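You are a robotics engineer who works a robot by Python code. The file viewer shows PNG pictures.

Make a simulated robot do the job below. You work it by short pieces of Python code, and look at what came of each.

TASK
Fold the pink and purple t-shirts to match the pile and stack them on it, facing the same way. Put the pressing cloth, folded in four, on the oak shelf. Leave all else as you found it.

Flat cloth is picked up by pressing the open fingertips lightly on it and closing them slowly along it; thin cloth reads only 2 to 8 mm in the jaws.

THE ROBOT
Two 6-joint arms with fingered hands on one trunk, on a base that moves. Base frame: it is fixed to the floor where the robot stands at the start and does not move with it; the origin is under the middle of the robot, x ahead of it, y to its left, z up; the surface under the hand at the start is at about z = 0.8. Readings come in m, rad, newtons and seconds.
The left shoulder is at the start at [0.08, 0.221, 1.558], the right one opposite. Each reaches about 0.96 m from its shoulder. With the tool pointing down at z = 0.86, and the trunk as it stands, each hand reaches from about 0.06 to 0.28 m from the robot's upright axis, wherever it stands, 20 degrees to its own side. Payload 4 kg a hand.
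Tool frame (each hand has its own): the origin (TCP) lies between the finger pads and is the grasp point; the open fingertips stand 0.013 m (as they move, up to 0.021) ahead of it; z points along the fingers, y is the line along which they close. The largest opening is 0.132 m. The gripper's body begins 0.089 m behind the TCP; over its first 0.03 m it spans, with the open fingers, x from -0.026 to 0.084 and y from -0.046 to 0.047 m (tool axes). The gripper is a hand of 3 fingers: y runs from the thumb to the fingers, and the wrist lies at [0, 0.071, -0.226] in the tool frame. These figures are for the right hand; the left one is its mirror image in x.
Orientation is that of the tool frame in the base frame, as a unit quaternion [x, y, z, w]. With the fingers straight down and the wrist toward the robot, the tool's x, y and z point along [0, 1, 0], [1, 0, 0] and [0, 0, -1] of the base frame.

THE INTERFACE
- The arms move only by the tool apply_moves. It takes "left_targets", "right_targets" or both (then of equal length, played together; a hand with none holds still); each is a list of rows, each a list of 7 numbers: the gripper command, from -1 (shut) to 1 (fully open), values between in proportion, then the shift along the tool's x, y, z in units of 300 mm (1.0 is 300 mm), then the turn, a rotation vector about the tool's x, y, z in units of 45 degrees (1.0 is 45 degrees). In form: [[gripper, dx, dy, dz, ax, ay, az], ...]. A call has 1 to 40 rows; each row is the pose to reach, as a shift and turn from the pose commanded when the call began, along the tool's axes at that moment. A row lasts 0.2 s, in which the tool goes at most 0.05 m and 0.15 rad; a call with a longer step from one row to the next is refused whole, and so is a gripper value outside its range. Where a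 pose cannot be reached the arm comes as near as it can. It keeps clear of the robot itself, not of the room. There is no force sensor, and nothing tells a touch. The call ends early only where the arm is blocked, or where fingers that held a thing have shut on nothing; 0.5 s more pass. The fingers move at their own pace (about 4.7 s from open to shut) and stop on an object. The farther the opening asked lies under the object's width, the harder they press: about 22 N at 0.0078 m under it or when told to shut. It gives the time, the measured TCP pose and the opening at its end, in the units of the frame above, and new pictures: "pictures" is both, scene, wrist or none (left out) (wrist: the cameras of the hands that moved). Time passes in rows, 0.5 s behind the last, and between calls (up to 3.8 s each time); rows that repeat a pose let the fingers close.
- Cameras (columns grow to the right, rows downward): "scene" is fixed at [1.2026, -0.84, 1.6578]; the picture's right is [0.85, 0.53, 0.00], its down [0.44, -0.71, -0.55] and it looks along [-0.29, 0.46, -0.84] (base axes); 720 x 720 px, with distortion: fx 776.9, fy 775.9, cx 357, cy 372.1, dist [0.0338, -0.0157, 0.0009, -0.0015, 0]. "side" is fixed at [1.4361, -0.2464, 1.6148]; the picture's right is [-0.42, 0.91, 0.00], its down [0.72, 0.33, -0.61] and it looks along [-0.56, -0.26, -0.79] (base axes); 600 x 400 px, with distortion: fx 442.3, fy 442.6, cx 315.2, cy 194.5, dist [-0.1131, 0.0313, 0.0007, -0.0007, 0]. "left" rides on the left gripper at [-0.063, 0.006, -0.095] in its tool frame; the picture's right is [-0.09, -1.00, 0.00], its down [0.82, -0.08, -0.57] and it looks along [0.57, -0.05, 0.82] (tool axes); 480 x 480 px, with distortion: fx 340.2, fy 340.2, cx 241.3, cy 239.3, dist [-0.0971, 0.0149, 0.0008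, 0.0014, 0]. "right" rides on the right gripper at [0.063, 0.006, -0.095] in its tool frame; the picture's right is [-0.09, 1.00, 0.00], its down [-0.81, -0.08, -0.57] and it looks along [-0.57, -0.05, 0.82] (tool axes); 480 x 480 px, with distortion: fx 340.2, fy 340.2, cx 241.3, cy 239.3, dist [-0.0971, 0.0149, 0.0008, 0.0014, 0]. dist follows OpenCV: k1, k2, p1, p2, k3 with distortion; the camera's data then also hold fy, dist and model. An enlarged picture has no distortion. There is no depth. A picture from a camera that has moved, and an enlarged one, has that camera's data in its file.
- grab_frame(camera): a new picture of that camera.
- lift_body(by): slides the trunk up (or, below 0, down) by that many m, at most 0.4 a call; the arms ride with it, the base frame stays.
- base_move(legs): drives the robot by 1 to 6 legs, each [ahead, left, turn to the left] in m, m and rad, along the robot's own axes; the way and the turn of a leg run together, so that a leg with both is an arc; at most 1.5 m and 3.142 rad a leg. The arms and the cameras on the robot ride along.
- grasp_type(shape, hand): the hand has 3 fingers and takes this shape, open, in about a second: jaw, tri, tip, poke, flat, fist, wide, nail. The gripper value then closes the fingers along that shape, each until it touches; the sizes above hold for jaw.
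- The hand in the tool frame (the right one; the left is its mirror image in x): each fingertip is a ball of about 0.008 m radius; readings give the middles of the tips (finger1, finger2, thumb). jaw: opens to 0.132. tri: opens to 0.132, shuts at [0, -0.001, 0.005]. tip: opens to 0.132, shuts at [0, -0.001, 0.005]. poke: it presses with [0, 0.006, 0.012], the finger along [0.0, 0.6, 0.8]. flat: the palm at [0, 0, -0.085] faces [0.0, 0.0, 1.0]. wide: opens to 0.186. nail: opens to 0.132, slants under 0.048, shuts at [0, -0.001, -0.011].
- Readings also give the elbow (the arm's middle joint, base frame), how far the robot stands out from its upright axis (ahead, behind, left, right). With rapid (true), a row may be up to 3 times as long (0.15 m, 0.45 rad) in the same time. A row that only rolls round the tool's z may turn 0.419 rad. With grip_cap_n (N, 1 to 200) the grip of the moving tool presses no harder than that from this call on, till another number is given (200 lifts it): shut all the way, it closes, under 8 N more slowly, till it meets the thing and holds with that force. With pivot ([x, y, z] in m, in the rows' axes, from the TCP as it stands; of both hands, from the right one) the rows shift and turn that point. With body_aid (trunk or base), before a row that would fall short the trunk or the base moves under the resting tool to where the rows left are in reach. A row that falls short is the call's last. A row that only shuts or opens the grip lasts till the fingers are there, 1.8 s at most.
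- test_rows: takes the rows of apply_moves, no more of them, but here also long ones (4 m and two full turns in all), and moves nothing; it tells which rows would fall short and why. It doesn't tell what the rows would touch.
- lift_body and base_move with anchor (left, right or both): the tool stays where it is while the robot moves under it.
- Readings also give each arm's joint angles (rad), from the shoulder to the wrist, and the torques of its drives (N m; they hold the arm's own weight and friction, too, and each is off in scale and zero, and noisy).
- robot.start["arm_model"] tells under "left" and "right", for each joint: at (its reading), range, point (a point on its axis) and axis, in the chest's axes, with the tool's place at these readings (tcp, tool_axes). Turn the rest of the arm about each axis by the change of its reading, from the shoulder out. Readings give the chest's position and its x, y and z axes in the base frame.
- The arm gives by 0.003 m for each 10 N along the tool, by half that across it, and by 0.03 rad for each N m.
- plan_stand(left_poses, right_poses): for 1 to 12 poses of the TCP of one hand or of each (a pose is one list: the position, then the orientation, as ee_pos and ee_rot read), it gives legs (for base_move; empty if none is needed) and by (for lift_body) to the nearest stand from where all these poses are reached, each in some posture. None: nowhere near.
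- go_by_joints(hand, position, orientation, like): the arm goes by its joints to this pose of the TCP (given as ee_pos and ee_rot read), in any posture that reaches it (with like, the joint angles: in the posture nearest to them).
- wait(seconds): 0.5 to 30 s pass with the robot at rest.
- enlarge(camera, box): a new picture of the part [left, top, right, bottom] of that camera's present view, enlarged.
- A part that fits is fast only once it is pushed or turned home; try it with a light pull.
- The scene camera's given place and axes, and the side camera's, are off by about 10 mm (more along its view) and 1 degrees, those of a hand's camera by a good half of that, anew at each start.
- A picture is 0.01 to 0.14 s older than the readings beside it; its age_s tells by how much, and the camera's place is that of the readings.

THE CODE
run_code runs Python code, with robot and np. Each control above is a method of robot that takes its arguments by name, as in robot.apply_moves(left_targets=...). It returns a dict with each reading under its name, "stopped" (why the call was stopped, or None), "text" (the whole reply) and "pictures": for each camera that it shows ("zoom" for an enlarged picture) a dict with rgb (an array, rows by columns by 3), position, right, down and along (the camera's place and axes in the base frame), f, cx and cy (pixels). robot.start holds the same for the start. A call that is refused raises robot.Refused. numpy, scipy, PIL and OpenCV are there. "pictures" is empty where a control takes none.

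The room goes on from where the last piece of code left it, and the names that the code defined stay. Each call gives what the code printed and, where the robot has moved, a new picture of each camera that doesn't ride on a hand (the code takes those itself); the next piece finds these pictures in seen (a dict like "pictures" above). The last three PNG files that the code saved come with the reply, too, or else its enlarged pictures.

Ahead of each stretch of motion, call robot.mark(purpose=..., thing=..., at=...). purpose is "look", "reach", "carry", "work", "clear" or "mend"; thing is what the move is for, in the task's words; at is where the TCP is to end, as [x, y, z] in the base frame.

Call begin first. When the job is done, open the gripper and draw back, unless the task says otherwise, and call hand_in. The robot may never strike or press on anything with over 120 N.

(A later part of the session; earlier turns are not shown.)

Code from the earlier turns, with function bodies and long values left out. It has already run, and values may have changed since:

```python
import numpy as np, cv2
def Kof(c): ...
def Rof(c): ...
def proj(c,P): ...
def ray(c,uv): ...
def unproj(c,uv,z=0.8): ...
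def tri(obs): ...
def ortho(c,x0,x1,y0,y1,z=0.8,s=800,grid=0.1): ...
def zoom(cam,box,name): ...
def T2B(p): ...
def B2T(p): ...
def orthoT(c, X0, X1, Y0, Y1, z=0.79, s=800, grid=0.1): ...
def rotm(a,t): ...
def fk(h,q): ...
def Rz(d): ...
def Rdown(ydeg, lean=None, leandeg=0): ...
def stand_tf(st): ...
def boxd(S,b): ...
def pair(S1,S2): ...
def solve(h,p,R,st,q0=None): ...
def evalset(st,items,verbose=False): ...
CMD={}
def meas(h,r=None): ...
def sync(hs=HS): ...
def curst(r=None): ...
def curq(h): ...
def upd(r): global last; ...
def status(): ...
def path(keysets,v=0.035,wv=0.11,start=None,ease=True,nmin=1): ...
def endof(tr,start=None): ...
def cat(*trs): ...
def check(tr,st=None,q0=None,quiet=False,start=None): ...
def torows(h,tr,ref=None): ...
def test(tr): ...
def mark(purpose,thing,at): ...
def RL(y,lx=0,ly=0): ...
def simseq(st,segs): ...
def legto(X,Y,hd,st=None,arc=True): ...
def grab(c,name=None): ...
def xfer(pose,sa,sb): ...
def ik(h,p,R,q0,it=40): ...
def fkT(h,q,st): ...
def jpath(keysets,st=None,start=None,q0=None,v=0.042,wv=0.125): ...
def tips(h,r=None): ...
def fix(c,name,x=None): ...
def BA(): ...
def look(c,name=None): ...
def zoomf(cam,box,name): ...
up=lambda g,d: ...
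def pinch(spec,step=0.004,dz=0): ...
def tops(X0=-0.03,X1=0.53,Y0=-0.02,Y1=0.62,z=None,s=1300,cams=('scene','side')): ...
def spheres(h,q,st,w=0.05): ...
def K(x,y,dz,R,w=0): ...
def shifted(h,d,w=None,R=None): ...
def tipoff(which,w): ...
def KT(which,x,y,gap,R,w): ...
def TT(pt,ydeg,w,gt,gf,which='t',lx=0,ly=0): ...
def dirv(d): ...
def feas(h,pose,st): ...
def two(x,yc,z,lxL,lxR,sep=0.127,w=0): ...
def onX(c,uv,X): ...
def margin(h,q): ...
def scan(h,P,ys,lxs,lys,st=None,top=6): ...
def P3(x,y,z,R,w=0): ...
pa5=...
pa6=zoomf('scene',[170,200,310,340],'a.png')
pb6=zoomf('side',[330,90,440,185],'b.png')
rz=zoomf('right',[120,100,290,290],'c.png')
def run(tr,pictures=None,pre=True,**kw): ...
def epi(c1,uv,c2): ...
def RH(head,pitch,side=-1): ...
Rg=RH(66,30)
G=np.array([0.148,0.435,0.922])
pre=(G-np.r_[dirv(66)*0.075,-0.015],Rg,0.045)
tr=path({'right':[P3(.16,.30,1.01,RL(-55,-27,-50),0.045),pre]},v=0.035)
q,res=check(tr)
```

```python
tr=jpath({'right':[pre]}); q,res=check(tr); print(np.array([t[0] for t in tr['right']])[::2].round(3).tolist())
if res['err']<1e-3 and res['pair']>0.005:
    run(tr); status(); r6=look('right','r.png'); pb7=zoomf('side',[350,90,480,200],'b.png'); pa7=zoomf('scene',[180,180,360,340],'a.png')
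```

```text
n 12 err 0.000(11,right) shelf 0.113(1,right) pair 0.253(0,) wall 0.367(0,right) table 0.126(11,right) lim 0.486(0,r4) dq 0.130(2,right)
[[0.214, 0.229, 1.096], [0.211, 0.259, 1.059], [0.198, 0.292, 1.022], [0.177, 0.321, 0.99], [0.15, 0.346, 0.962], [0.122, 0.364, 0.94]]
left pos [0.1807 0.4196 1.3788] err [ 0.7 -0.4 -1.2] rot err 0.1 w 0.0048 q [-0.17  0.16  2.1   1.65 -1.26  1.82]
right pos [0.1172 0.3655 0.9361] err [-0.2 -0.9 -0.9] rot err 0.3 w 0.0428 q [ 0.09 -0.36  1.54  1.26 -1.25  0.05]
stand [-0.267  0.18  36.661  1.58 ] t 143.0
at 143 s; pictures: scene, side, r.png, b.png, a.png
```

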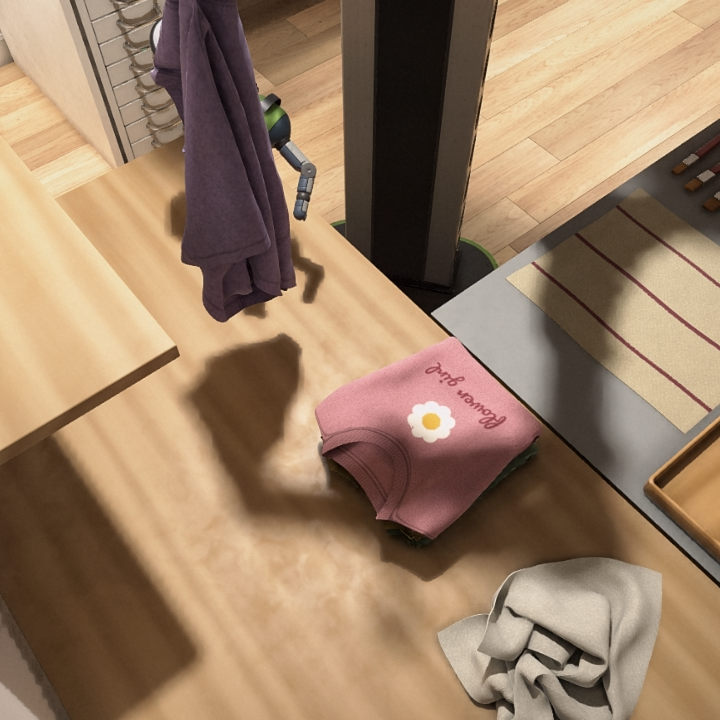

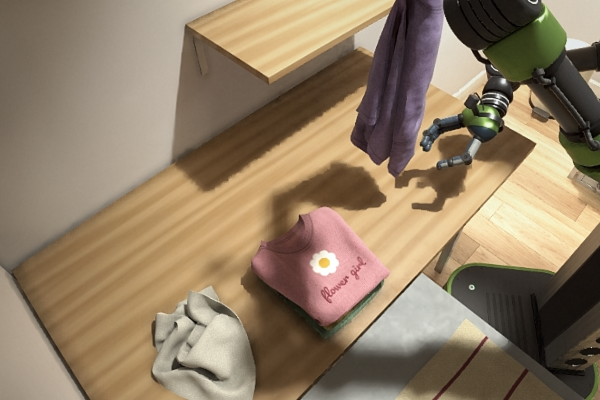

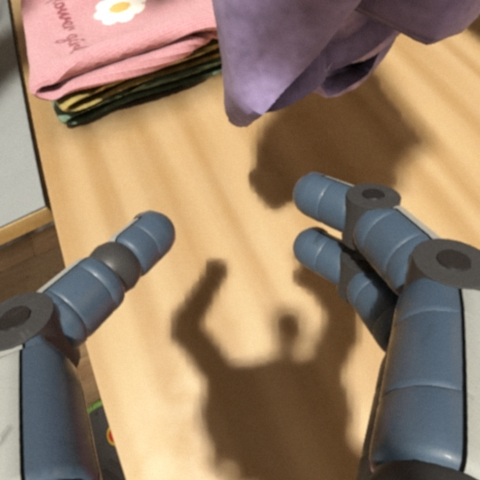

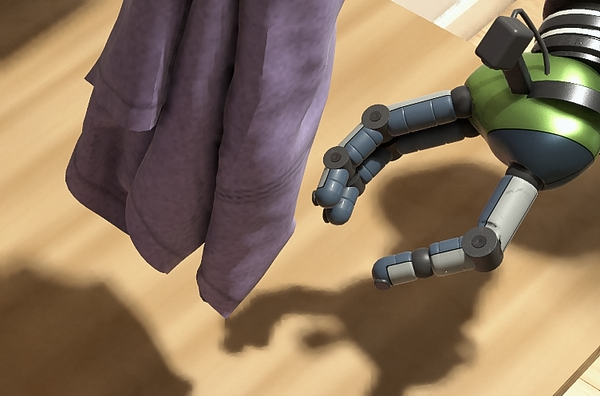

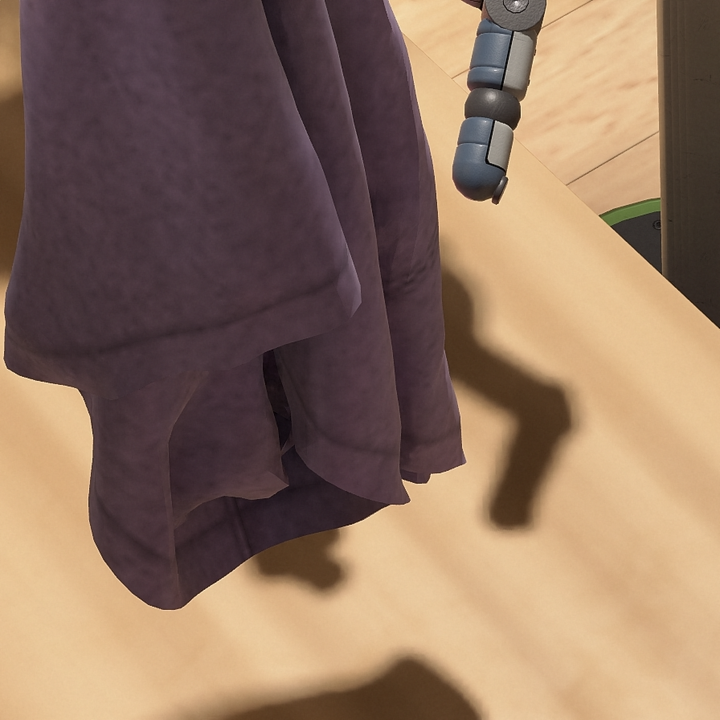

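```python
for o in ([(r6,(238,126)),(pb7,(227,320)),(pa7,(466,462))],[(r6,(262,114)),(pb7,(295,228))]):
    p,e=tri(o); print(B2T(p),np.round(e,4))
G=np.array([0.152,0.440,0.917])
tr=path({'right':[(G-np.r_[dirv(66)*0.035,0.0],Rg,0.05),(G,Rg,0.05)]},v=0.016); q,res=check(tr)
run(tr); status(); r6=look('right','r.png'); pb7=zoomf('side',[350,90,480,200],'b.png'); pa7=zoomf('scene',[200,180,380,340],'a.png')
```

```text
[0.1508 0.4477 0.8978] [0.0035 0.002  0.002 ]
[0.1457 0.4022 0.9481] [0.0025 0.0025]
n 8 err 0.000(0,right) shelf 0.185(7,right) pair 0.287(7,) wall 0.418(7,right) table 0.106(6,right) lim 0.769(0,r4) dq 0.051(2,right)
left pos [0.1805 0.4195 1.3789] err [ 0.5 -0.5 -1.1] rot err 0.1 w 0.0048 q [-0.17  0.16  2.1   1.65 -1.26  1.82]
right pos [0.1515 0.4391 0.9156] err [-0.5 -0.9 -1.4] rot err 0.3 w 0.0481 q [-0.08 -0.15  1.3   1.32 -1.1   0.07]
stand [-0.267  0.18  36.661  1.58 ] t 145.1
at 146 s; pictures: scene, side, r.png, b.png, a.png
```

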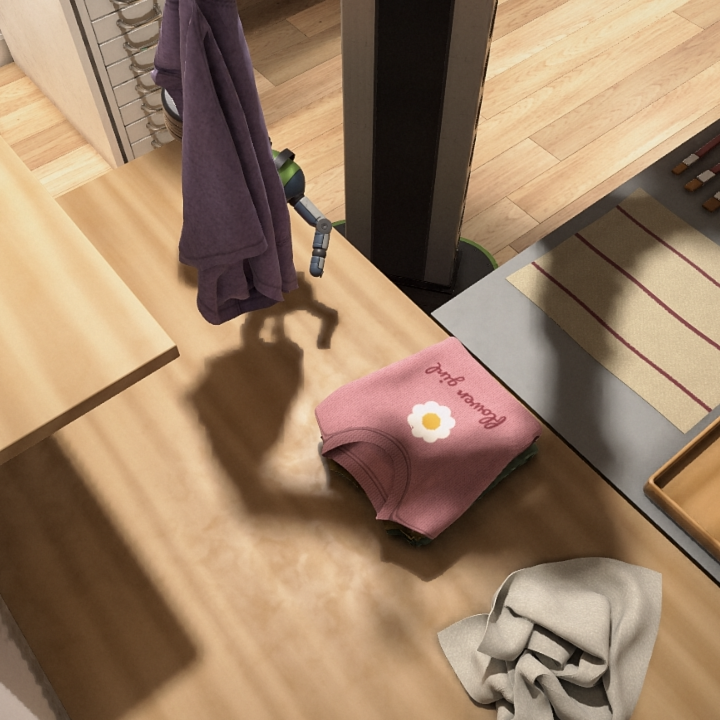

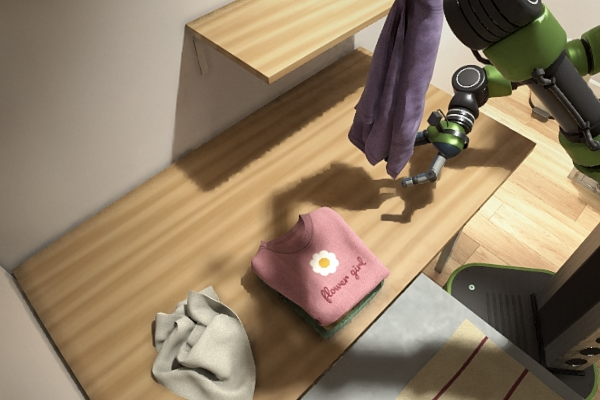

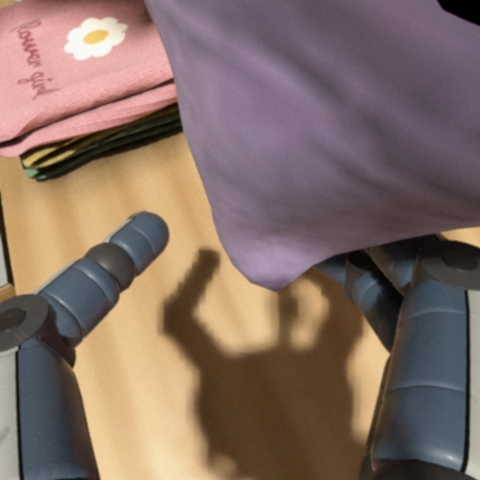

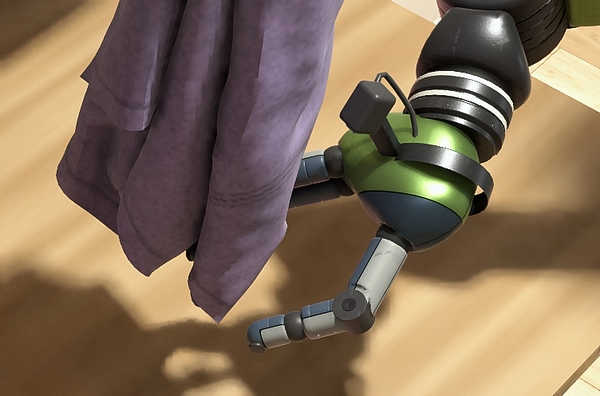

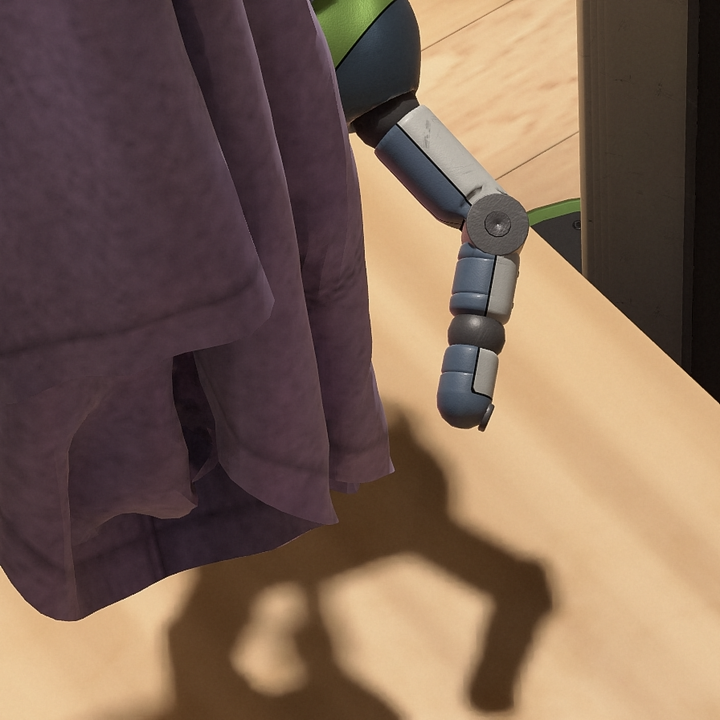

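```python
p,R,w=CMD['right']
rows=[(p+np.array([0.002,0.005,0.0])*min(1,k/4),R,max(0,0.05-0.005*k)) for k in range(1,11)]; rows+=[rows[-1]]*2
run({'right':rows},grip_cap_n=18); status()
mark('work','purple t-shirt',(0.2,0.06,1.25))
tr=path({'right':[P3(.125,.41,.95,RH(62,30)),P3(.14,.30,1.02,RH(55,32))],'left':[P3(.18,.43,1.372,CMD['left'][1]),P3(.18,.47,1.35,CMD['left'][1])]},v=0.025); q,res=check(tr)
run(tr); status(); r6=look('right','r.png'); pb7=zoomf('side',[330,0,520,200],'b.png')
```

```text
left pos [0.1806 0.4197 1.3788] err [ 0.6 -0.3 -1.2] rot err 0.1 w 0.0048 q [-0.17  0.16  2.1   1.65 -1.26  1.82]
right pos [0.1535 0.4442 0.916 ] err [-0.5 -0.8 -1. ] rot err 0.2 w 0.0067 q [-0.08 -0.14  1.3   1.32 -1.09  0.07]
stand [-0.267  0.18  36.661  1.58 ] t 149.5
n 10 err 0.000(8,left) shelf 0.187(0,right) pair 0.255(5,) wall 0.430(0,right) table 0.109(0,right) lim 0.476(0,l2) dq 0.104(2,right)
Traceback (most recent call last):
  File "code76", line 7, in <module>
    run(tr); status(); r6=look('right','r.png'); pb7=zoomf('side',[330,0,520,200],'b.png')
    ~~~^^^^
  File "code70", line 10, in run
    if 'every row is in reach' not in tx: raise RuntimeError(tx[:700])
                                          ^^^^^^^^^^^^^^^^^^^^^^^^^^^^
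RuntimeError: right hand would fall short: row 10 (row 10: the arm would meet the robot's body; short by 0.005 m and 0.0 rad; the last pose is in reach with the trunk moved by -0.7 m; with body_aid the robot looks for a place from which the rows are in reach)
left fingertips at the last pose, as now bent (base frame): [[0.834, -0.395, 1.348], [0.825, -0.375, 1.338], [0.827, -0.382, 1.352]]
right fingertips at the last pose, as now bent (base frame): [[0.683, -0.298, 1.028], [0.677, -0.287, 1.008], [0.689, -0.284, 1.019]]
at 150 s; pictures: scene, side
```

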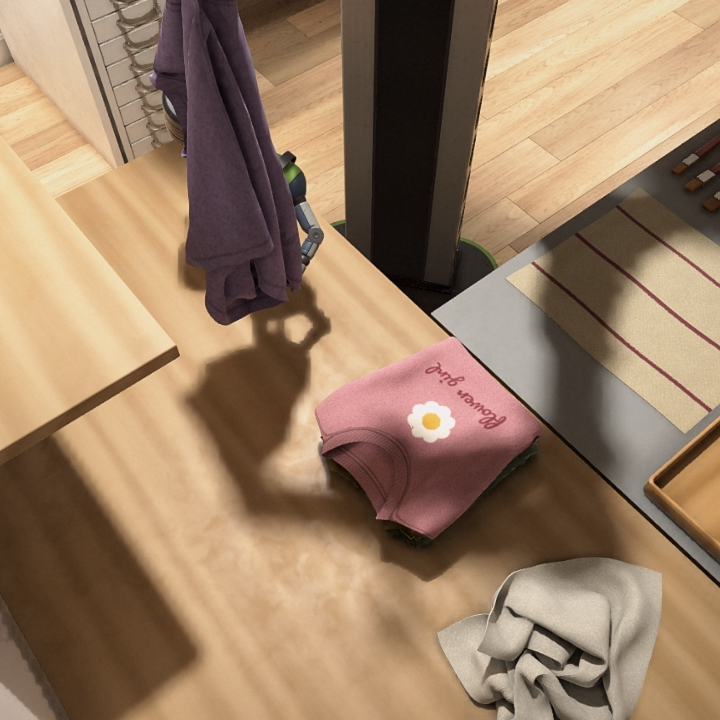

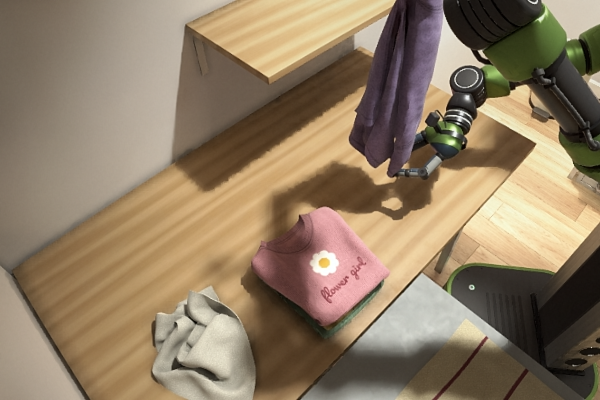

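```python
def ok(tr):
    q,res=check(tr); n=len(next(iter(tr.values())))
    tx=robot.test_rows(**{h+'_targets':torows(h,t[:40]) for h,t in tr.items()})['text']
    good='every row is in reach' in tx
    if not good: print(tx[:400])
    return good and res['err']<1e-3 and res['pair']>0.003 and res['shelf']>0.004
scan('right',(0.24,0.36,1.37),(-50,-80),(-45,-20),(-65,-45),top=4)
Rl=CMD['left'][1]
tr=path({'right':[P3(.17,.39,.97,RH(66,32)),P3(.24,.32,1.13,RL(-55,-22,-55)),P3(.25,.33,1.30,RL(-70,-22,-58)),P3(.24,.35,1.37,RL(-75,-22,-58))],
 'left':[P3(.17,.46,1.36,Rl),P3(.13,.54,1.29,Rl),P3(.10,.54,1.14,RL(120,-52,36)),P3(.12,.49,1.01,RL(120,-48,30))]},v=0.035)
print(ok(tr))
```

```text
r (0.24, 0.36, 1.37) [0.24, 0.232, -50.0, -20.0, -65.0] [0.4, 0.0, 2.3, 1.6, -1.6, 1.5]
r (0.24, 0.36, 1.37) [0.19, 0.232, -80.0, -20.0, -65.0] [0.4, -0.1, 2.4, 1.6, -1.2, 1.8]
r (0.24, 0.36, 1.37) [0.15, 0.248, -50.0, -20.0, -45.0] [0.3, 0.2, 2.4, 1.3, -1.8, 1.8]
r (0.24, 0.36, 1.37) [0.14, 0.23, -80.0, -45.0, -65.0] [0.3, -0.3, 2.4, 1.6, -1.0, 1.3]
n 19 err 0.000(0,left) shelf 0.080(8,right) pair 0.208(10,) wall 0.327(13,right) table 0.111(0,right) lim 0.135(18,r2) dq 0.143(8,right)
True
at 150 s; pictures: scene, side
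```

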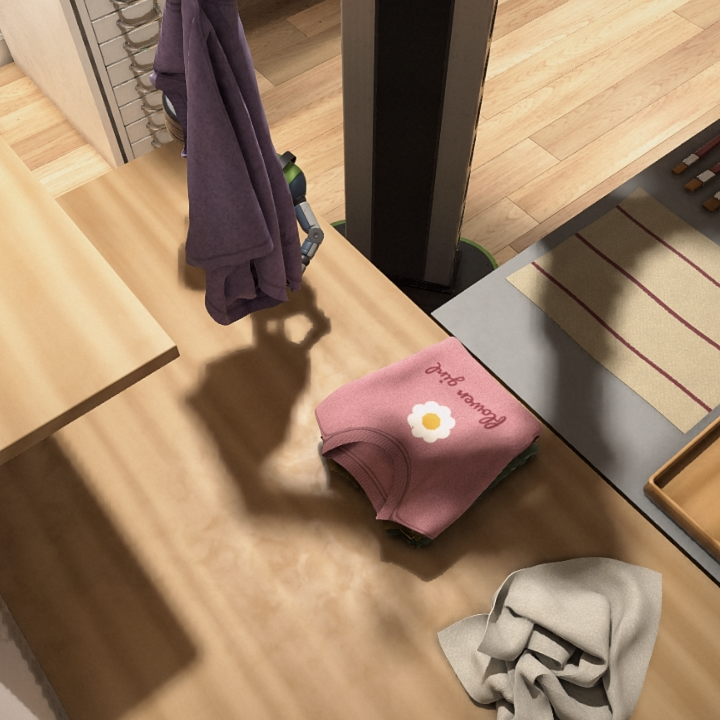

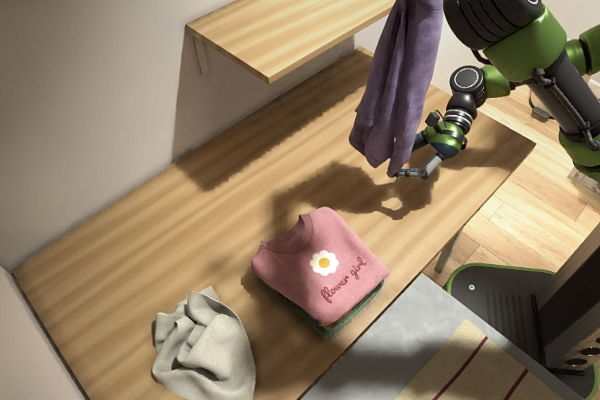

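```python
mark('work','purple t-shirt',(0.24,0.35,1.37))
run(tr); status(); pa7=zoomf('scene',[40,0,420,440],'a.png'); pb7=zoomf('side',[290,0,520,230],'b.png'); l6=look('left','l.png')
```

```text
left pos [0.1184 0.4902 1.0099] err [-1.6  0.2 -0.1] rot err 0.5 w 0.0048 q [ 0.04  0.02  1.3   1.62 -1.57  0.92]
right pos [0.2397 0.351  1.3693] err [-0.3  1.  -0.7] rot err 0.4 w 0.0059 q [ 0.37 -0.06  2.44  1.46 -1.34  1.83]
stand [-0.267  0.18  36.661  1.58 ] t 153.8
at 154 s; pictures: scene, side, a.png, b.png, l.png
```

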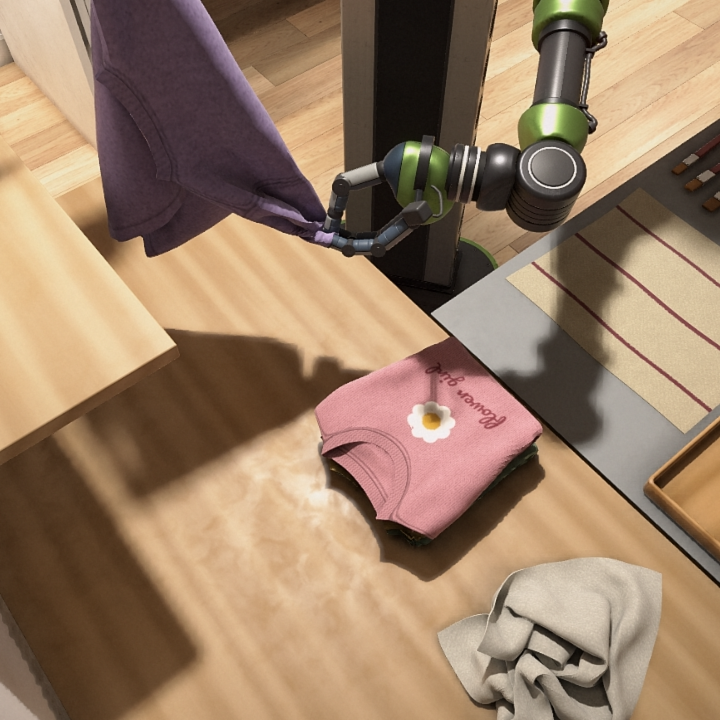

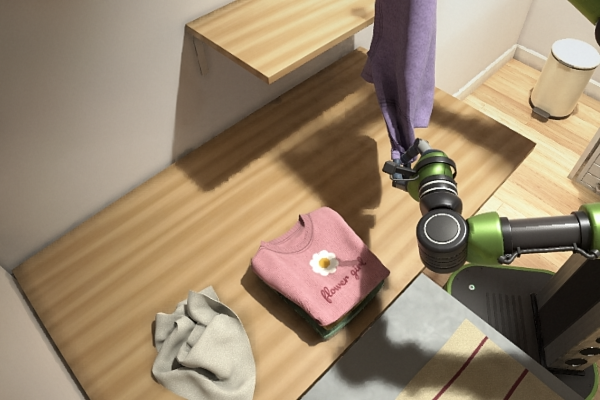

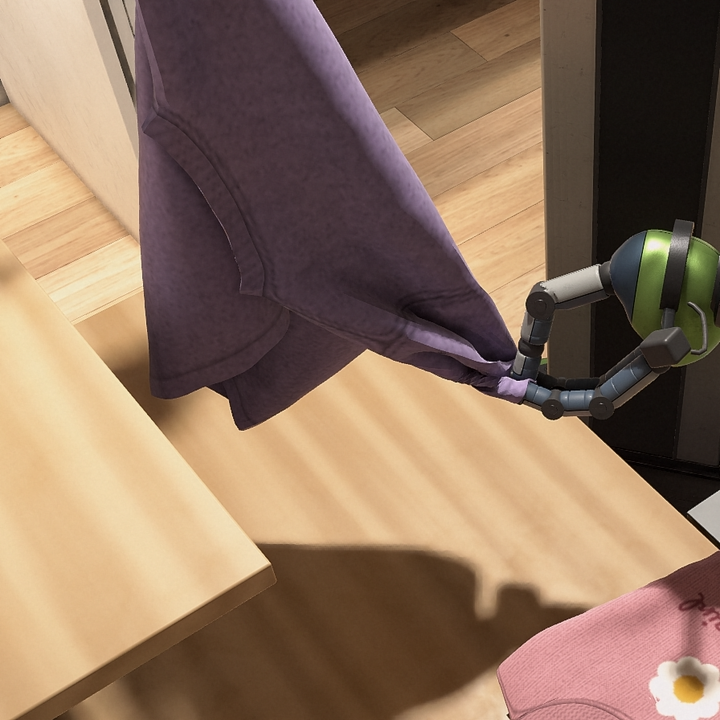

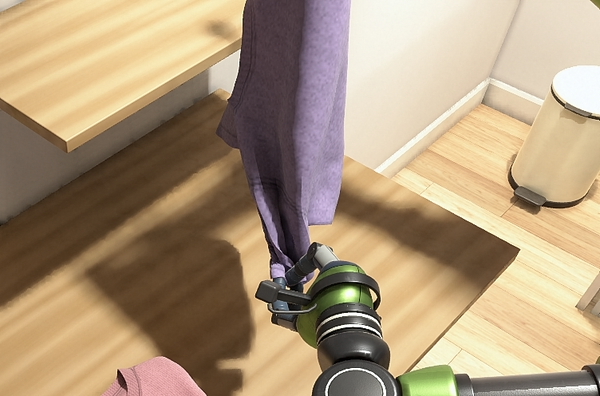

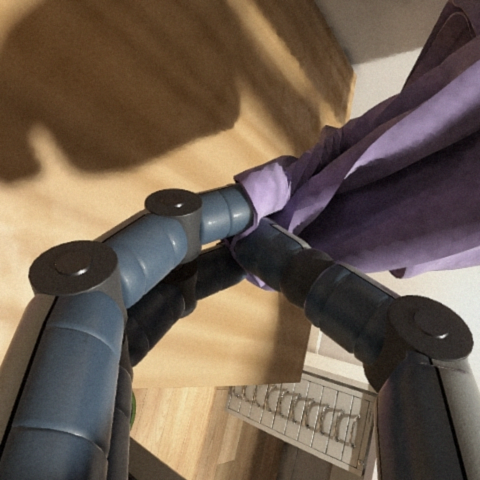

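```python
mark('clear','purple t-shirt',(0.03,0.46,1.0))
t1=path({'left':[P3(.17,.43,.95,RL(120,-48,30))]},v=0.03)
t2=path({'left':[P3(.168,.432,.95,RL(120,-48,30),0.03)]},start=endof(t1),ease=False,nmin=6)
t3=path({'left':[P3(.03,.47,1.0,RL(110,-58,25),0.05)]},start=endof(t2))
tr=cat(t1,t2,t3)
if ok(tr):
    run(tr); upd(robot.wait(seconds=1.5)); status(); pa7=zoomf('scene',[60,0,360,400],'a.png'); pb7=zoomf('side',[320,0,500,200],'b.png'); l6=look('left','l.png')
```

```text
n 19 err 0.000(14,left) shelf 0.211(5,left) pair 0.308(5,) wall 0.338(0,right) table 0.110(11,left) lim 0.272(18,l4) dq 0.115(14,left)
left pos [0.0288 0.4711 0.9995] err [-1.2  1.1 -0.5] rot err 0.5 w 0.0479 q [ 0.2  -0.21  1.46  1.56 -1.74  0.54]
right pos [0.2399 0.3511 1.3692] err [-0.1  1.1 -0.8] rot err 0.4 w 0.0059 q [ 0.37 -0.06  2.44  1.46 -1.33  1.83]
stand [-0.267  0.18  36.661  1.58 ] t 161.5
at 162 s; pictures: scene, side, a.png, b.png, l.png
```

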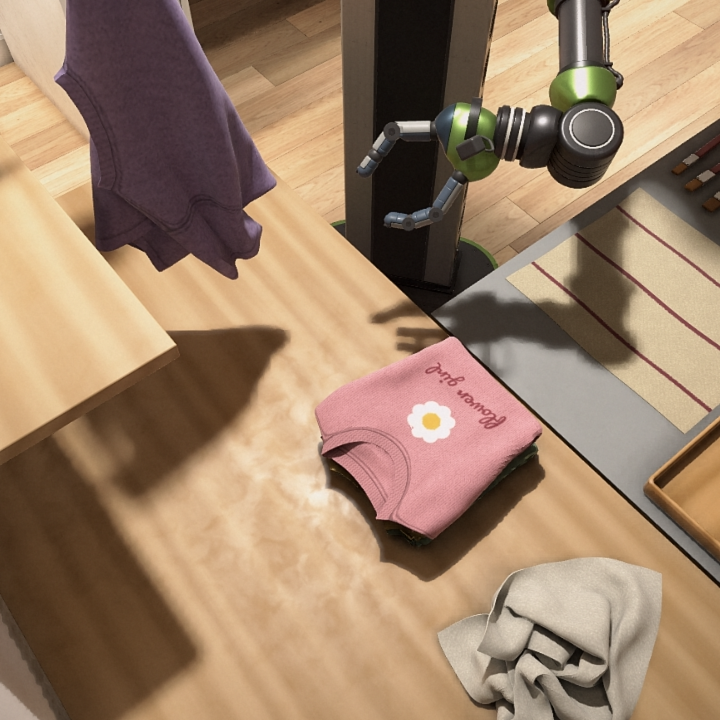

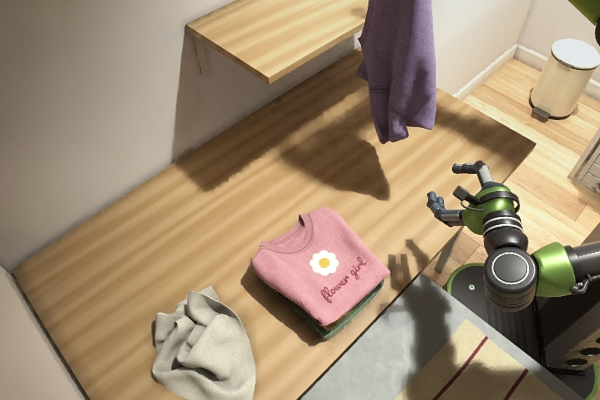

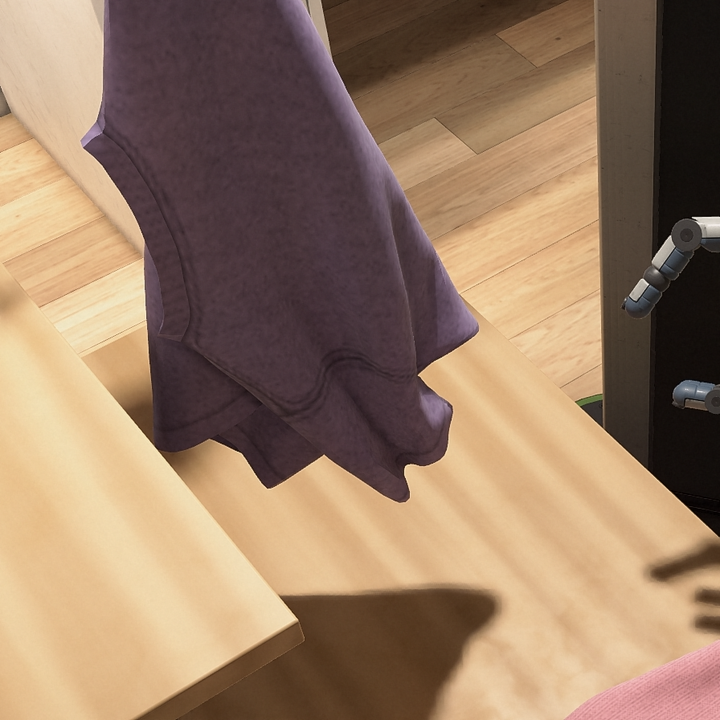

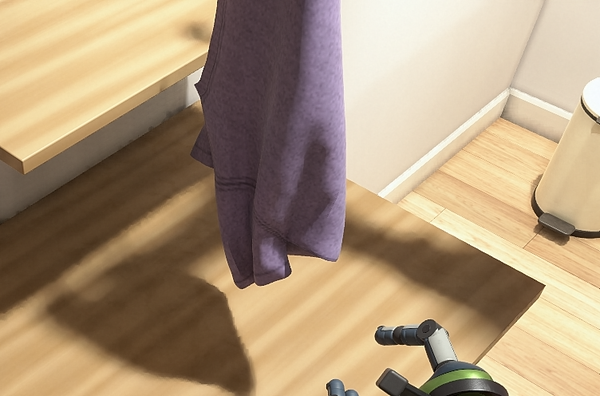

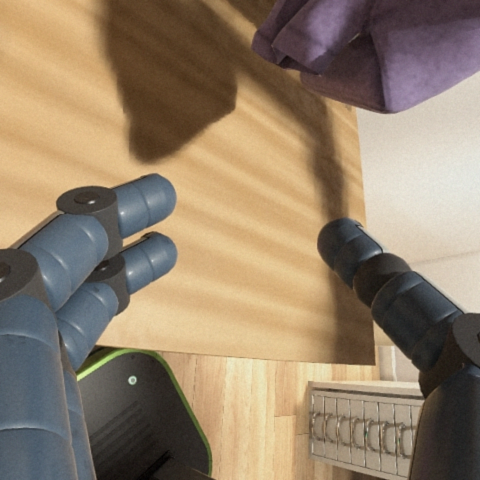

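```python
R0=CMD['right'][1]
for a in (-60,-80,-100,-120):
    tr=path({'right':[P3(.25,.41,1.365,Rz(a/2)@R0),P3(.25,.46,1.36,Rz(a)@R0)]},v=0.03,wv=0.1); print(a,end=' '); q,res=check(tr); print(q['right'].round(2))
```

```text
-60 n 13 err 0.039(12,right) shelf 0.237(0,right) pair 0.264(12,) wall 0.337(0,right) table 0.159(0,left) lim 0.000(9,r5) dq 0.312(7,right)
[-0.56  0.12  2.29 -0.73 -0.95  3.  ]
-80 n 16 err 0.088(15,right) shelf 0.238(0,right) pair 0.232(15,) wall 0.337(0,right) table 0.159(0,left) lim 0.000(9,r5) dq 0.323(7,right)
[-0.65  0.31  2.18 -1.04 -1.25  3.  ]
-100 n 20 err 0.128(19,right) shelf 0.238(0,right) pair 0.213(19,) wall 0.337(0,right) table 0.159(0,left) lim 0.000(10,r5) dq 0.312(7,right)
[-0.68  0.46  2.02 -1.33 -1.47  3.  ]
-120 n 23 err 0.163(22,right) shelf 0.238(0,right) pair 0.210(20,) wall 0.337(0,right) table 0.159(0,left) lim 0.000(9,r5) dq 0.321(7,right)
[-0.68  0.58  1.84 -1.59 -1.67  3.  ]
at 162 s; pictures: none, as the robot has not moved
```

```python
pa7=zoomf('scene',[40,40,300,300],'a.png'); pb7=zoomf('side',[345,20,450,150],'b.png')
r6=look('right','r.png')
```

```text
at 162 s; pictures: a.png, b.png, r.png
```

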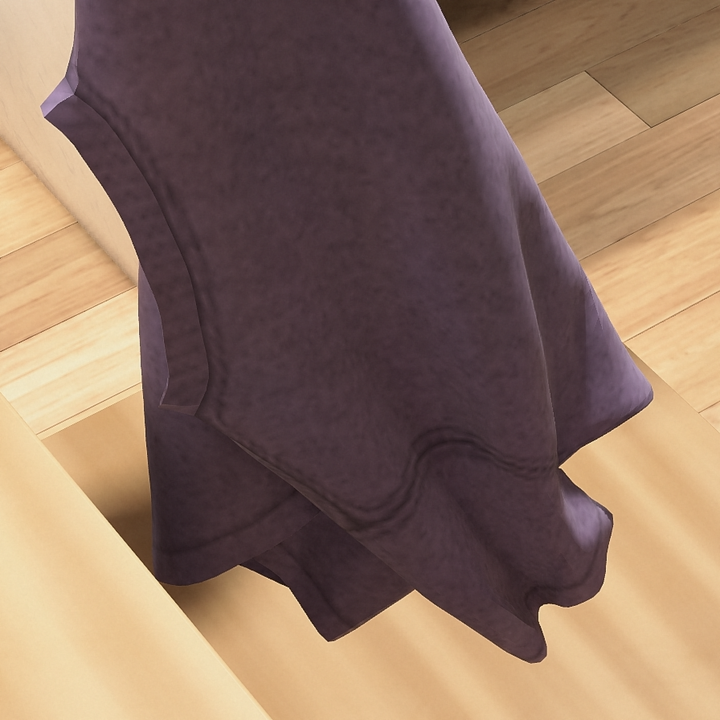

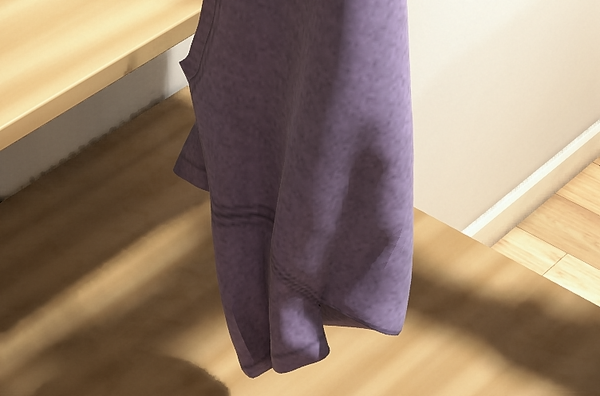

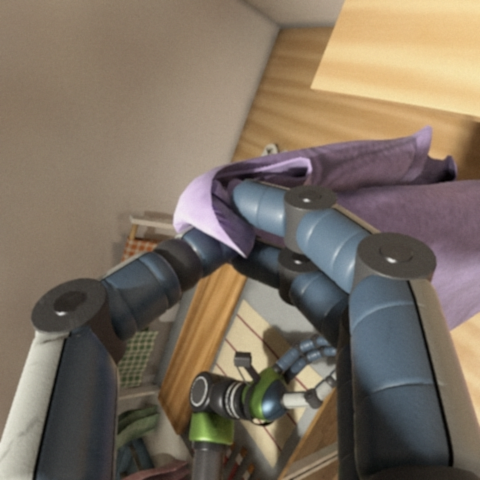

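```python
H=meas('right')[0]
for nm,o in [('hem1',[(pa7,(165,583)),(pb7,(174,171))]),('neck2',[(pa7,(160,408)),(pb7,(180,63))]),('fold',[(pa7,(652,397)),(pb7,(398,335))]),('cuff',[(pa7,(540,662)),(pb7,(250,377))])]:
    p,e=tri(o); p=B2T(p); print(nm,p,np.round(e,4),np.linalg.norm(p-H))
v=ray(pa7,(330,640))[0]
for z in (0.86,0.88,0.9,0.92,0.95):
    P=pa7['position']+v*(z-pa7['position'][2])/v[2]; print(B2T(P),np.linalg.norm(B2T(P)-H).round(3),proj(pb7,P).round())
```

```text
hem1 [0.342  0.3692 1.0278] [0.0022 0.0022] 0.35682932995411637
neck2 [0.3266 0.3937 1.132 ] [0.0005 0.0005] 0.2561286312515217
fold [0.1261 0.3889 1.0143] [0.001 0.001] 0.37454892720024635
cuff [0.2161 0.4194 0.9345] [0.0001 0.0001] 0.4406867848722214
[0.26   0.2868 0.86  ] 0.514 [[300. 333.]]
[0.2656 0.304  0.88  ] 0.492 [[285. 323.]]
[0.2711 0.3213 0.9   ] 0.471 [[269. 312.]]
[0.2767 0.3386 0.92  ] 0.451 [[253. 300.]]
[0.285  0.3644 0.95  ] 0.422 [[228. 282.]]
at 162 s; pictures: none, as the robot has not moved
```

```python
def RP(y,head,pitch): return Rdown(y,head+180,90-pitch)
st=curst()
for head,pitch in ((55,10),(45,5),(60,0),(35,5)):
    ks=[P3(.23,.39,1.37,RP(-40,(head+69)/2,(pitch+28)/2)),P3(.22,.42,1.37,RP(10,head,pitch)),P3(.22,.42,1.37,RP(50,head,pitch)),P3(.22,.42,1.37,RP(90,head,pitch)),P3(.24,.45,1.36,RP(140,head,pitch)),P3(.28,.5,1.33,RP(185,head,pitch))]
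    tr=path({'right':ks},v=0.03,wv=0.12); print(head,pitch,end=' '); q,res=check(tr); print(q['right'].round(2))
scan('right',(0.29,0.33,1.15),(150,175),(-70,-50),(-30,0,20),top=4)
scan('right',(0.30,0.17,0.99),(130,150,175),(-60,-40),(-30,0,20),top=4)
scan('right',(0.32,0.33,0.83),(130,150,175),(-30,-10),(0,20),top=3)
```

```text
55 10 n 42 err 0.000(0,right) shelf 0.180(41,right) pair 0.235(41,) wall 0.317(41,right) table 0.159(0,left) lim 0.009(23,r2) dq 0.104(2,right)
[-0.39 -0.05  2.09 -1.37 -0.59 -1.1 ]
45 5 n 44 err 0.000(0,right) shelf 0.184(43,right) pair 0.201(43,) wall 0.329(43,right) table 0.159(0,left) lim 0.009(19,r2) dq 0.104(6,right)
[-0.47 -0.04  1.98 -1.81 -0.73 -0.87]
60 0 n 42 err 0.000(0,right) shelf 0.157(41,right) pair 0.218(41,) wall 0.314(41,right) table 0.159(0,left) lim 0.021(24,r2) dq 0.157(39,right)
[-0.34 -0.08  2.01 -1.7  -0.5  -0.56]
35 5 n 45 err 0.000(13,right) shelf 0.185(44,right) pair 0.184(44,) wall 0.332(44,right) table 0.159(0,left) lim 0.000(13,r2) dq 0.120(14,right)
[-0.54  0.01  1.91 -1.95 -0.86 -1.01]
r (0.29, 0.33, 1.15) [0.74, 0.063, 150.0, -70.0, -30.0] [-0.4, -0.3, 1.8, -1.8, -1.2, -0.6]
r (0.29, 0.33, 1.15) [0.77, 0.062, 175.0, -70.0, -30.0] [-0.4, -0.3, 1.8, -2.1, -1.0, -0.7]
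r (0.29, 0.33, 1.15) [0.77, 0.061, 175.0, -70.0, 0.0] [-0.5, -0.2, 1.7, -1.9, -1.2, -1.3]
r (0.29, 0.33, 1.15) [0.63, 0.061, 175.0, -70.0, 20.0] [-0.6, -0.1, 1.6, -2.0, -1.4, -1.6]
r (0.3, 0.17, 0.99) [0.7, 0.099, 130.0, -60.0, -30.0] [0.1, -0.5, 1.6, -1.8, -0.7, -0.0]
r (0.3, 0.17, 0.99) [0.65, 0.091, 130.0, -60.0, 0.0] [-0.2, -0.3, 1.5, -1.6, -1.4, -0.5]
r (0.3, 0.17, 0.99) [0.75, 0.081, 130.0, -40.0, 0.0] [-0.1, -0.3, 1.8, -1.3, -1.3, -1.0]
r (0.3, 0.17, 0.99) [0.65, 0.087, 150.0, -60.0, -30.0] [0.2, -0.4, 1.6, -2.2, -0.7, 0.1]
r (0.32, 0.33, 0.83) [0.61, 0.087, 130.0, -10.0, 0.0] [-0.2, 0.4, 0.6, -0.9, -1.2, -1.0]
r (0.32, 0.33, 0.83) [0.62, 0.151, 150.0, -30.0, 0.0] [-0.3, 0.3, 0.7, -1.4, -1.1, -0.7]
r (0.32, 0.33, 0.83) [0.76, 0.1, 150.0, -10.0, 0.0] [-0.2, 0.3, 0.8, -1.0, -1.0, -1.3]
at 162 s; pictures: none, as the robot has not moved
```

```python
mark('work','purple t-shirt',(0.23,0.44,1.34))
ks=[P3(.235,.41,1.355,RP(-40,62,18)),P3(.23,.44,1.34,RP(10,57,10)),P3(.23,.44,1.34,RP(50,55,10)),P3(.23,.44,1.34,RP(90,55,10))]
tr=path({'right':ks},v=0.03,wv=0.12)
if ok(tr):
    run(tr); upd(robot.wait(seconds=1.0)); status(); pa7=zoomf('scene',[60,40,400,440],'a.png'); pb7=zoomf('side',[300,20,500,240],'b.png'); l6=look('left','l.png')
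```

```text
n 28 err 0.000(0,right) shelf 0.211(26,right) pair 0.270(27,) wall 0.337(0,right) table 0.159(0,left) lim 0.108(22,r2) dq 0.116(2,right)
left pos [0.0286 0.4714 0.9995] err [-1.4  1.4 -0.5] rot err 0.5 w 0.0479 q [ 0.2  -0.21  1.46  1.56 -1.74  0.54]
right pos [0.2293 0.4411 1.3386] err [-0.7  1.1 -1.4] rot err 0.4 w 0.0055 q [-0.38 -0.03  2.45 -0.43 -1.64 -0.48]
stand [-0.267  0.18  36.661  1.58 ] t 168.9
at 169 s; pictures: scene, side, a.png, b.png, l.png
```

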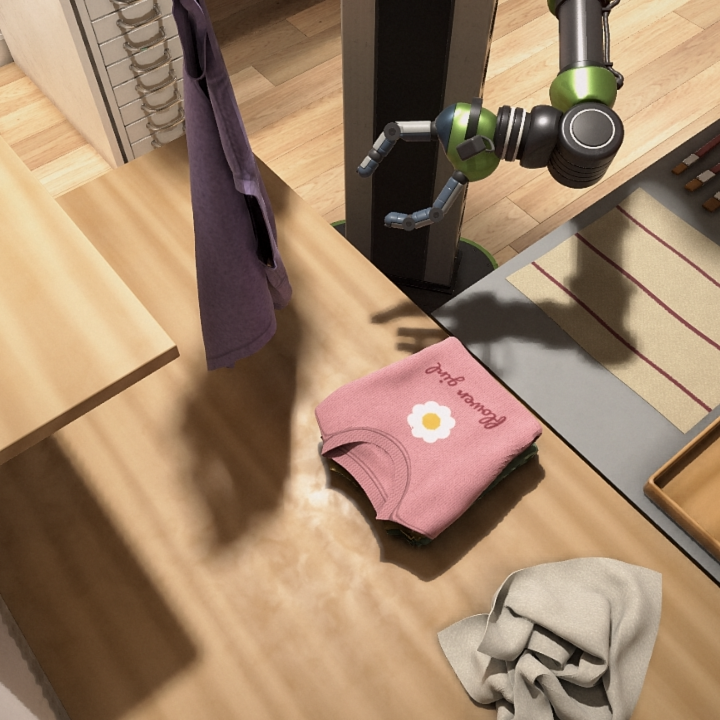

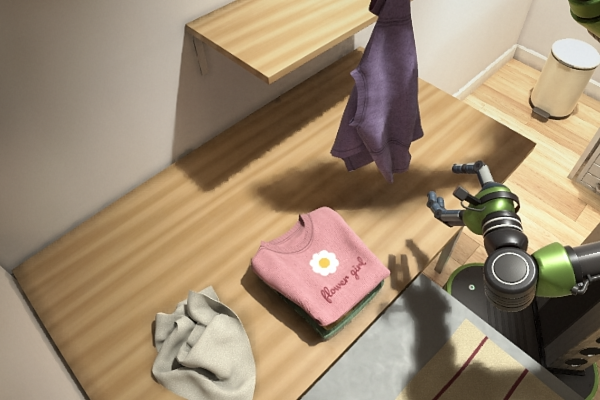

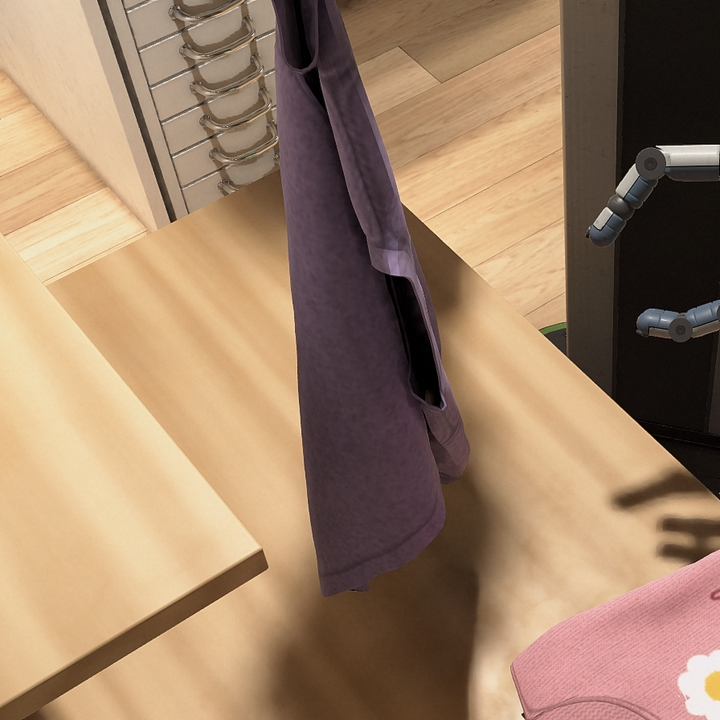

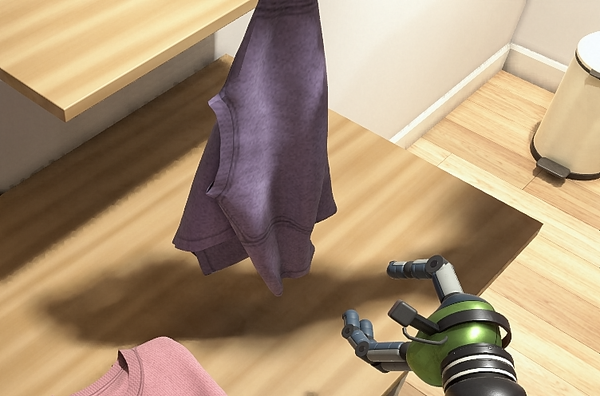

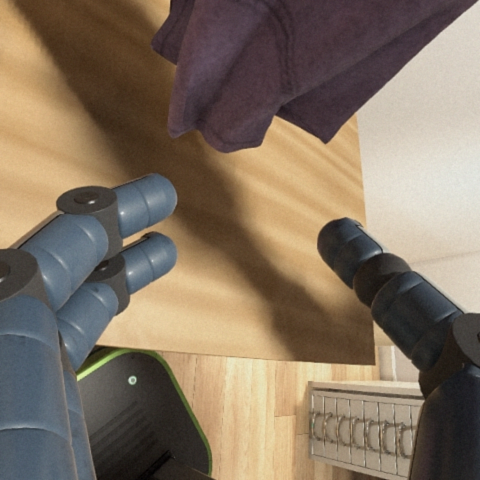

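```python
H=meas('right')[0]
for nm,o in [('hem1',[(pa7,(323,594)),(pb7,(174,243))]),('neck1',[(pa7,(395,272)),(pb7,(209,102))]),('neck2',[(pa7,(428,405)),(pb7,(208,195))]),('fold',[(l6,(325,143)),(pb7,(336,212))]),('cuff',[(l6,(172,135)),(pb7,(279,295))])]:
    p,e=tri(o); p=B2T(p); print(nm,p,np.round(e,4),np.linalg.norm(p-H).round(3), np.degrees(np.arctan2(*(p-H)[[1,0]])).round())
for uv in [(445,515),(400,568)]:
  v=ray(pa7,uv)[0]
  for z in (0.96,0.98,1.0,1.02):
    P=pa7['position']+v*(z-pa7['position'][2])/v[2]; print(uv,B2T(P),np.linalg.norm(B2T(P)-H).round(3),proj(pb7,P).round())
pa8=zoomf('scene',[170,220,310,380],'a.png'); pb8=zoomf('side',[320,60,430,190],'b.png'); r6=look('right','r.png')
```

```text
hem1 [0.3032 0.4862 0.8931] [0.0022 0.0022] 0.454 31.0
neck1 [0.2335 0.5213 1.165 ] [0.0006 0.0006] 0.191 87.0
neck2 [0.2243 0.5208 1.053 ] [0.0035 0.0035] 0.297 94.0
fold [0.1604 0.3484 0.9479] [0.0001 0.0001] 0.407 -127.0
cuff [0.163  0.4404 0.8626] [0.0006 0.0006] 0.481 -179.0
(445, 515) [0.2273 0.5252 0.96  ] 0.388 [[201. 252.]]
(445, 515) [0.2346 0.5381 0.98  ] 0.372 [[189. 243.]]
(445, 515) [0.2418 0.5511 1.    ] 0.356 [[177. 233.]]
(445, 515) [0.2491 0.564  1.02  ] 0.342 [[165. 223.]]
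(400, 568) [0.2718 0.5403 0.96  ] 0.394 [[164. 240.]]
(400, 568) [0.2778 0.5528 0.98  ] 0.379 [[153. 231.]]
(400, 568) [0.2838 0.5653 1.    ] 0.365 [[142. 221.]]
(400, 568) [0.2898 0.5778 1.02  ] 0.352 [[130. 211.]]
at 169 s; pictures: a.png, b.png, r.png
```

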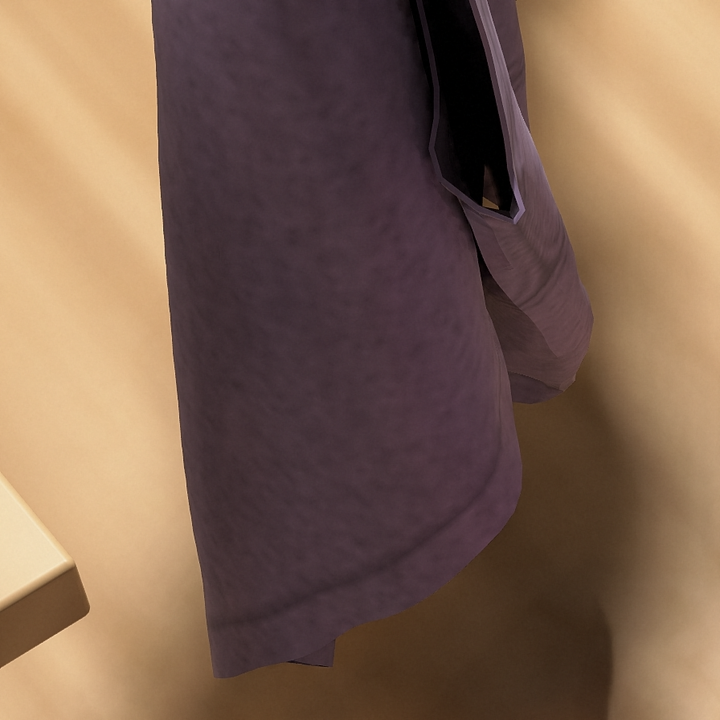

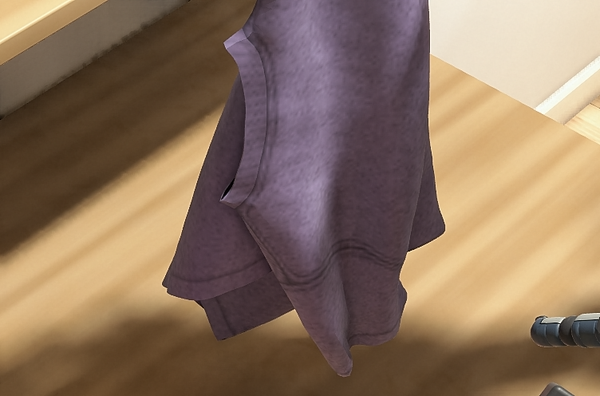

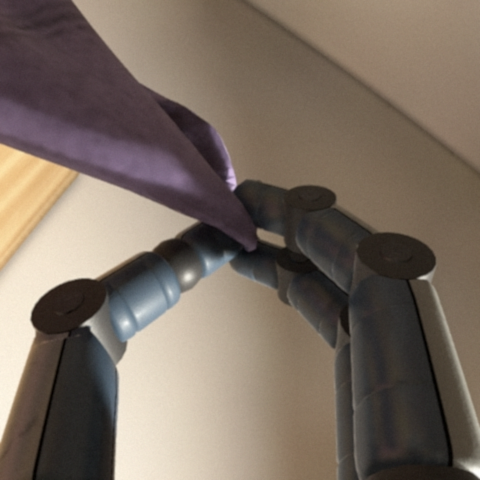

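```python
for nm,o in [('tip',[(l6,(172,136)),(pb8,(345,376))]),('mid',[(l6,(222,152)),(pb8,(360,344))]),('under',[(l6,(262,145)),(pb8,(398,336))]),('lhem',[(pa8,(331,666)),(pb8,(218,339))])]:
    p,e=tri(o); p=B2T(p); print(nm,p,np.round(e,4),np.linalg.norm(p-H).round(3))
Rr=CMD['right'][1]
Rg=RH(-12,32,+1)
G=np.array([0.172,0.425,0.935])
tr=path({'left':[(G-np.r_[dirv(-12)*0.085,-0.015],Rg,0.07)],'right':[P3(.23,.44,1.385,Rr)]},v=0.025); print(ok(tr))
e=endof(tr); q,_=check(tr,quiet=True)
for yR in (90,40,0):
  t2=path({'left':[(G,Rg,0),P3(.05,.5,1.05,RL(115,-55,30)),P3(-.02,.5,1.19,RL(130,-58,42)),P3(.0,.52,1.10,RL(130,-55,35)),P3(.06,.55,.98,RL(130,-45,25))],
   'right':[P3(.23,.44,1.385,Rr),P3(.26,.33,1.30,RP((90+yR)/2,50,15)),P3(.27,.2,1.19,RP(yR,45,20)),P3(.28,.21,1.10,RP(yR,40,25)),P3(.33,.26,.98,RP(yR,35,30))]},start=e); check(t2,q0=q)
```

```text
tip [0.1642 0.439  0.8595] [0.0002 0.0002] 0.484
mid [0.1905 0.3766 0.8338] [0.0073 0.0073] 0.51
under [0.1295 0.4238 0.9344] [0.0133 0.0133] 0.417
lhem [0.266  0.4663 0.8424] [0.0002 0.0002] 0.498
n 9 err 0.000(6,right) shelf 0.213(0,right) pair 0.267(3,) wall 0.380(8,right) table 0.140(8,left) lim 0.063(8,r2) dq 0.066(2,left)
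True
n 24 err 0.000(4,right) shelf 0.069(19,right) pair 0.241(15,) wall 0.283(23,right) table 0.123(3,left) lim 0.011(12,r2) dq 0.162(13,left)
n 24 err 0.000(3,right) shelf 0.048(20,right) pair 0.228(15,) wall 0.278(23,right) table 0.123(3,left) lim 0.014(9,r2) dq 0.162(13,left)
n 26 err 0.000(13,right) shelf 0.045(22,right) pair 0.226(18,) wall 0.269(25,right) table 0.123(3,left) lim 0.020(8,r2) dq 0.122(10,left)
at 169 s; pictures: scene, side
```

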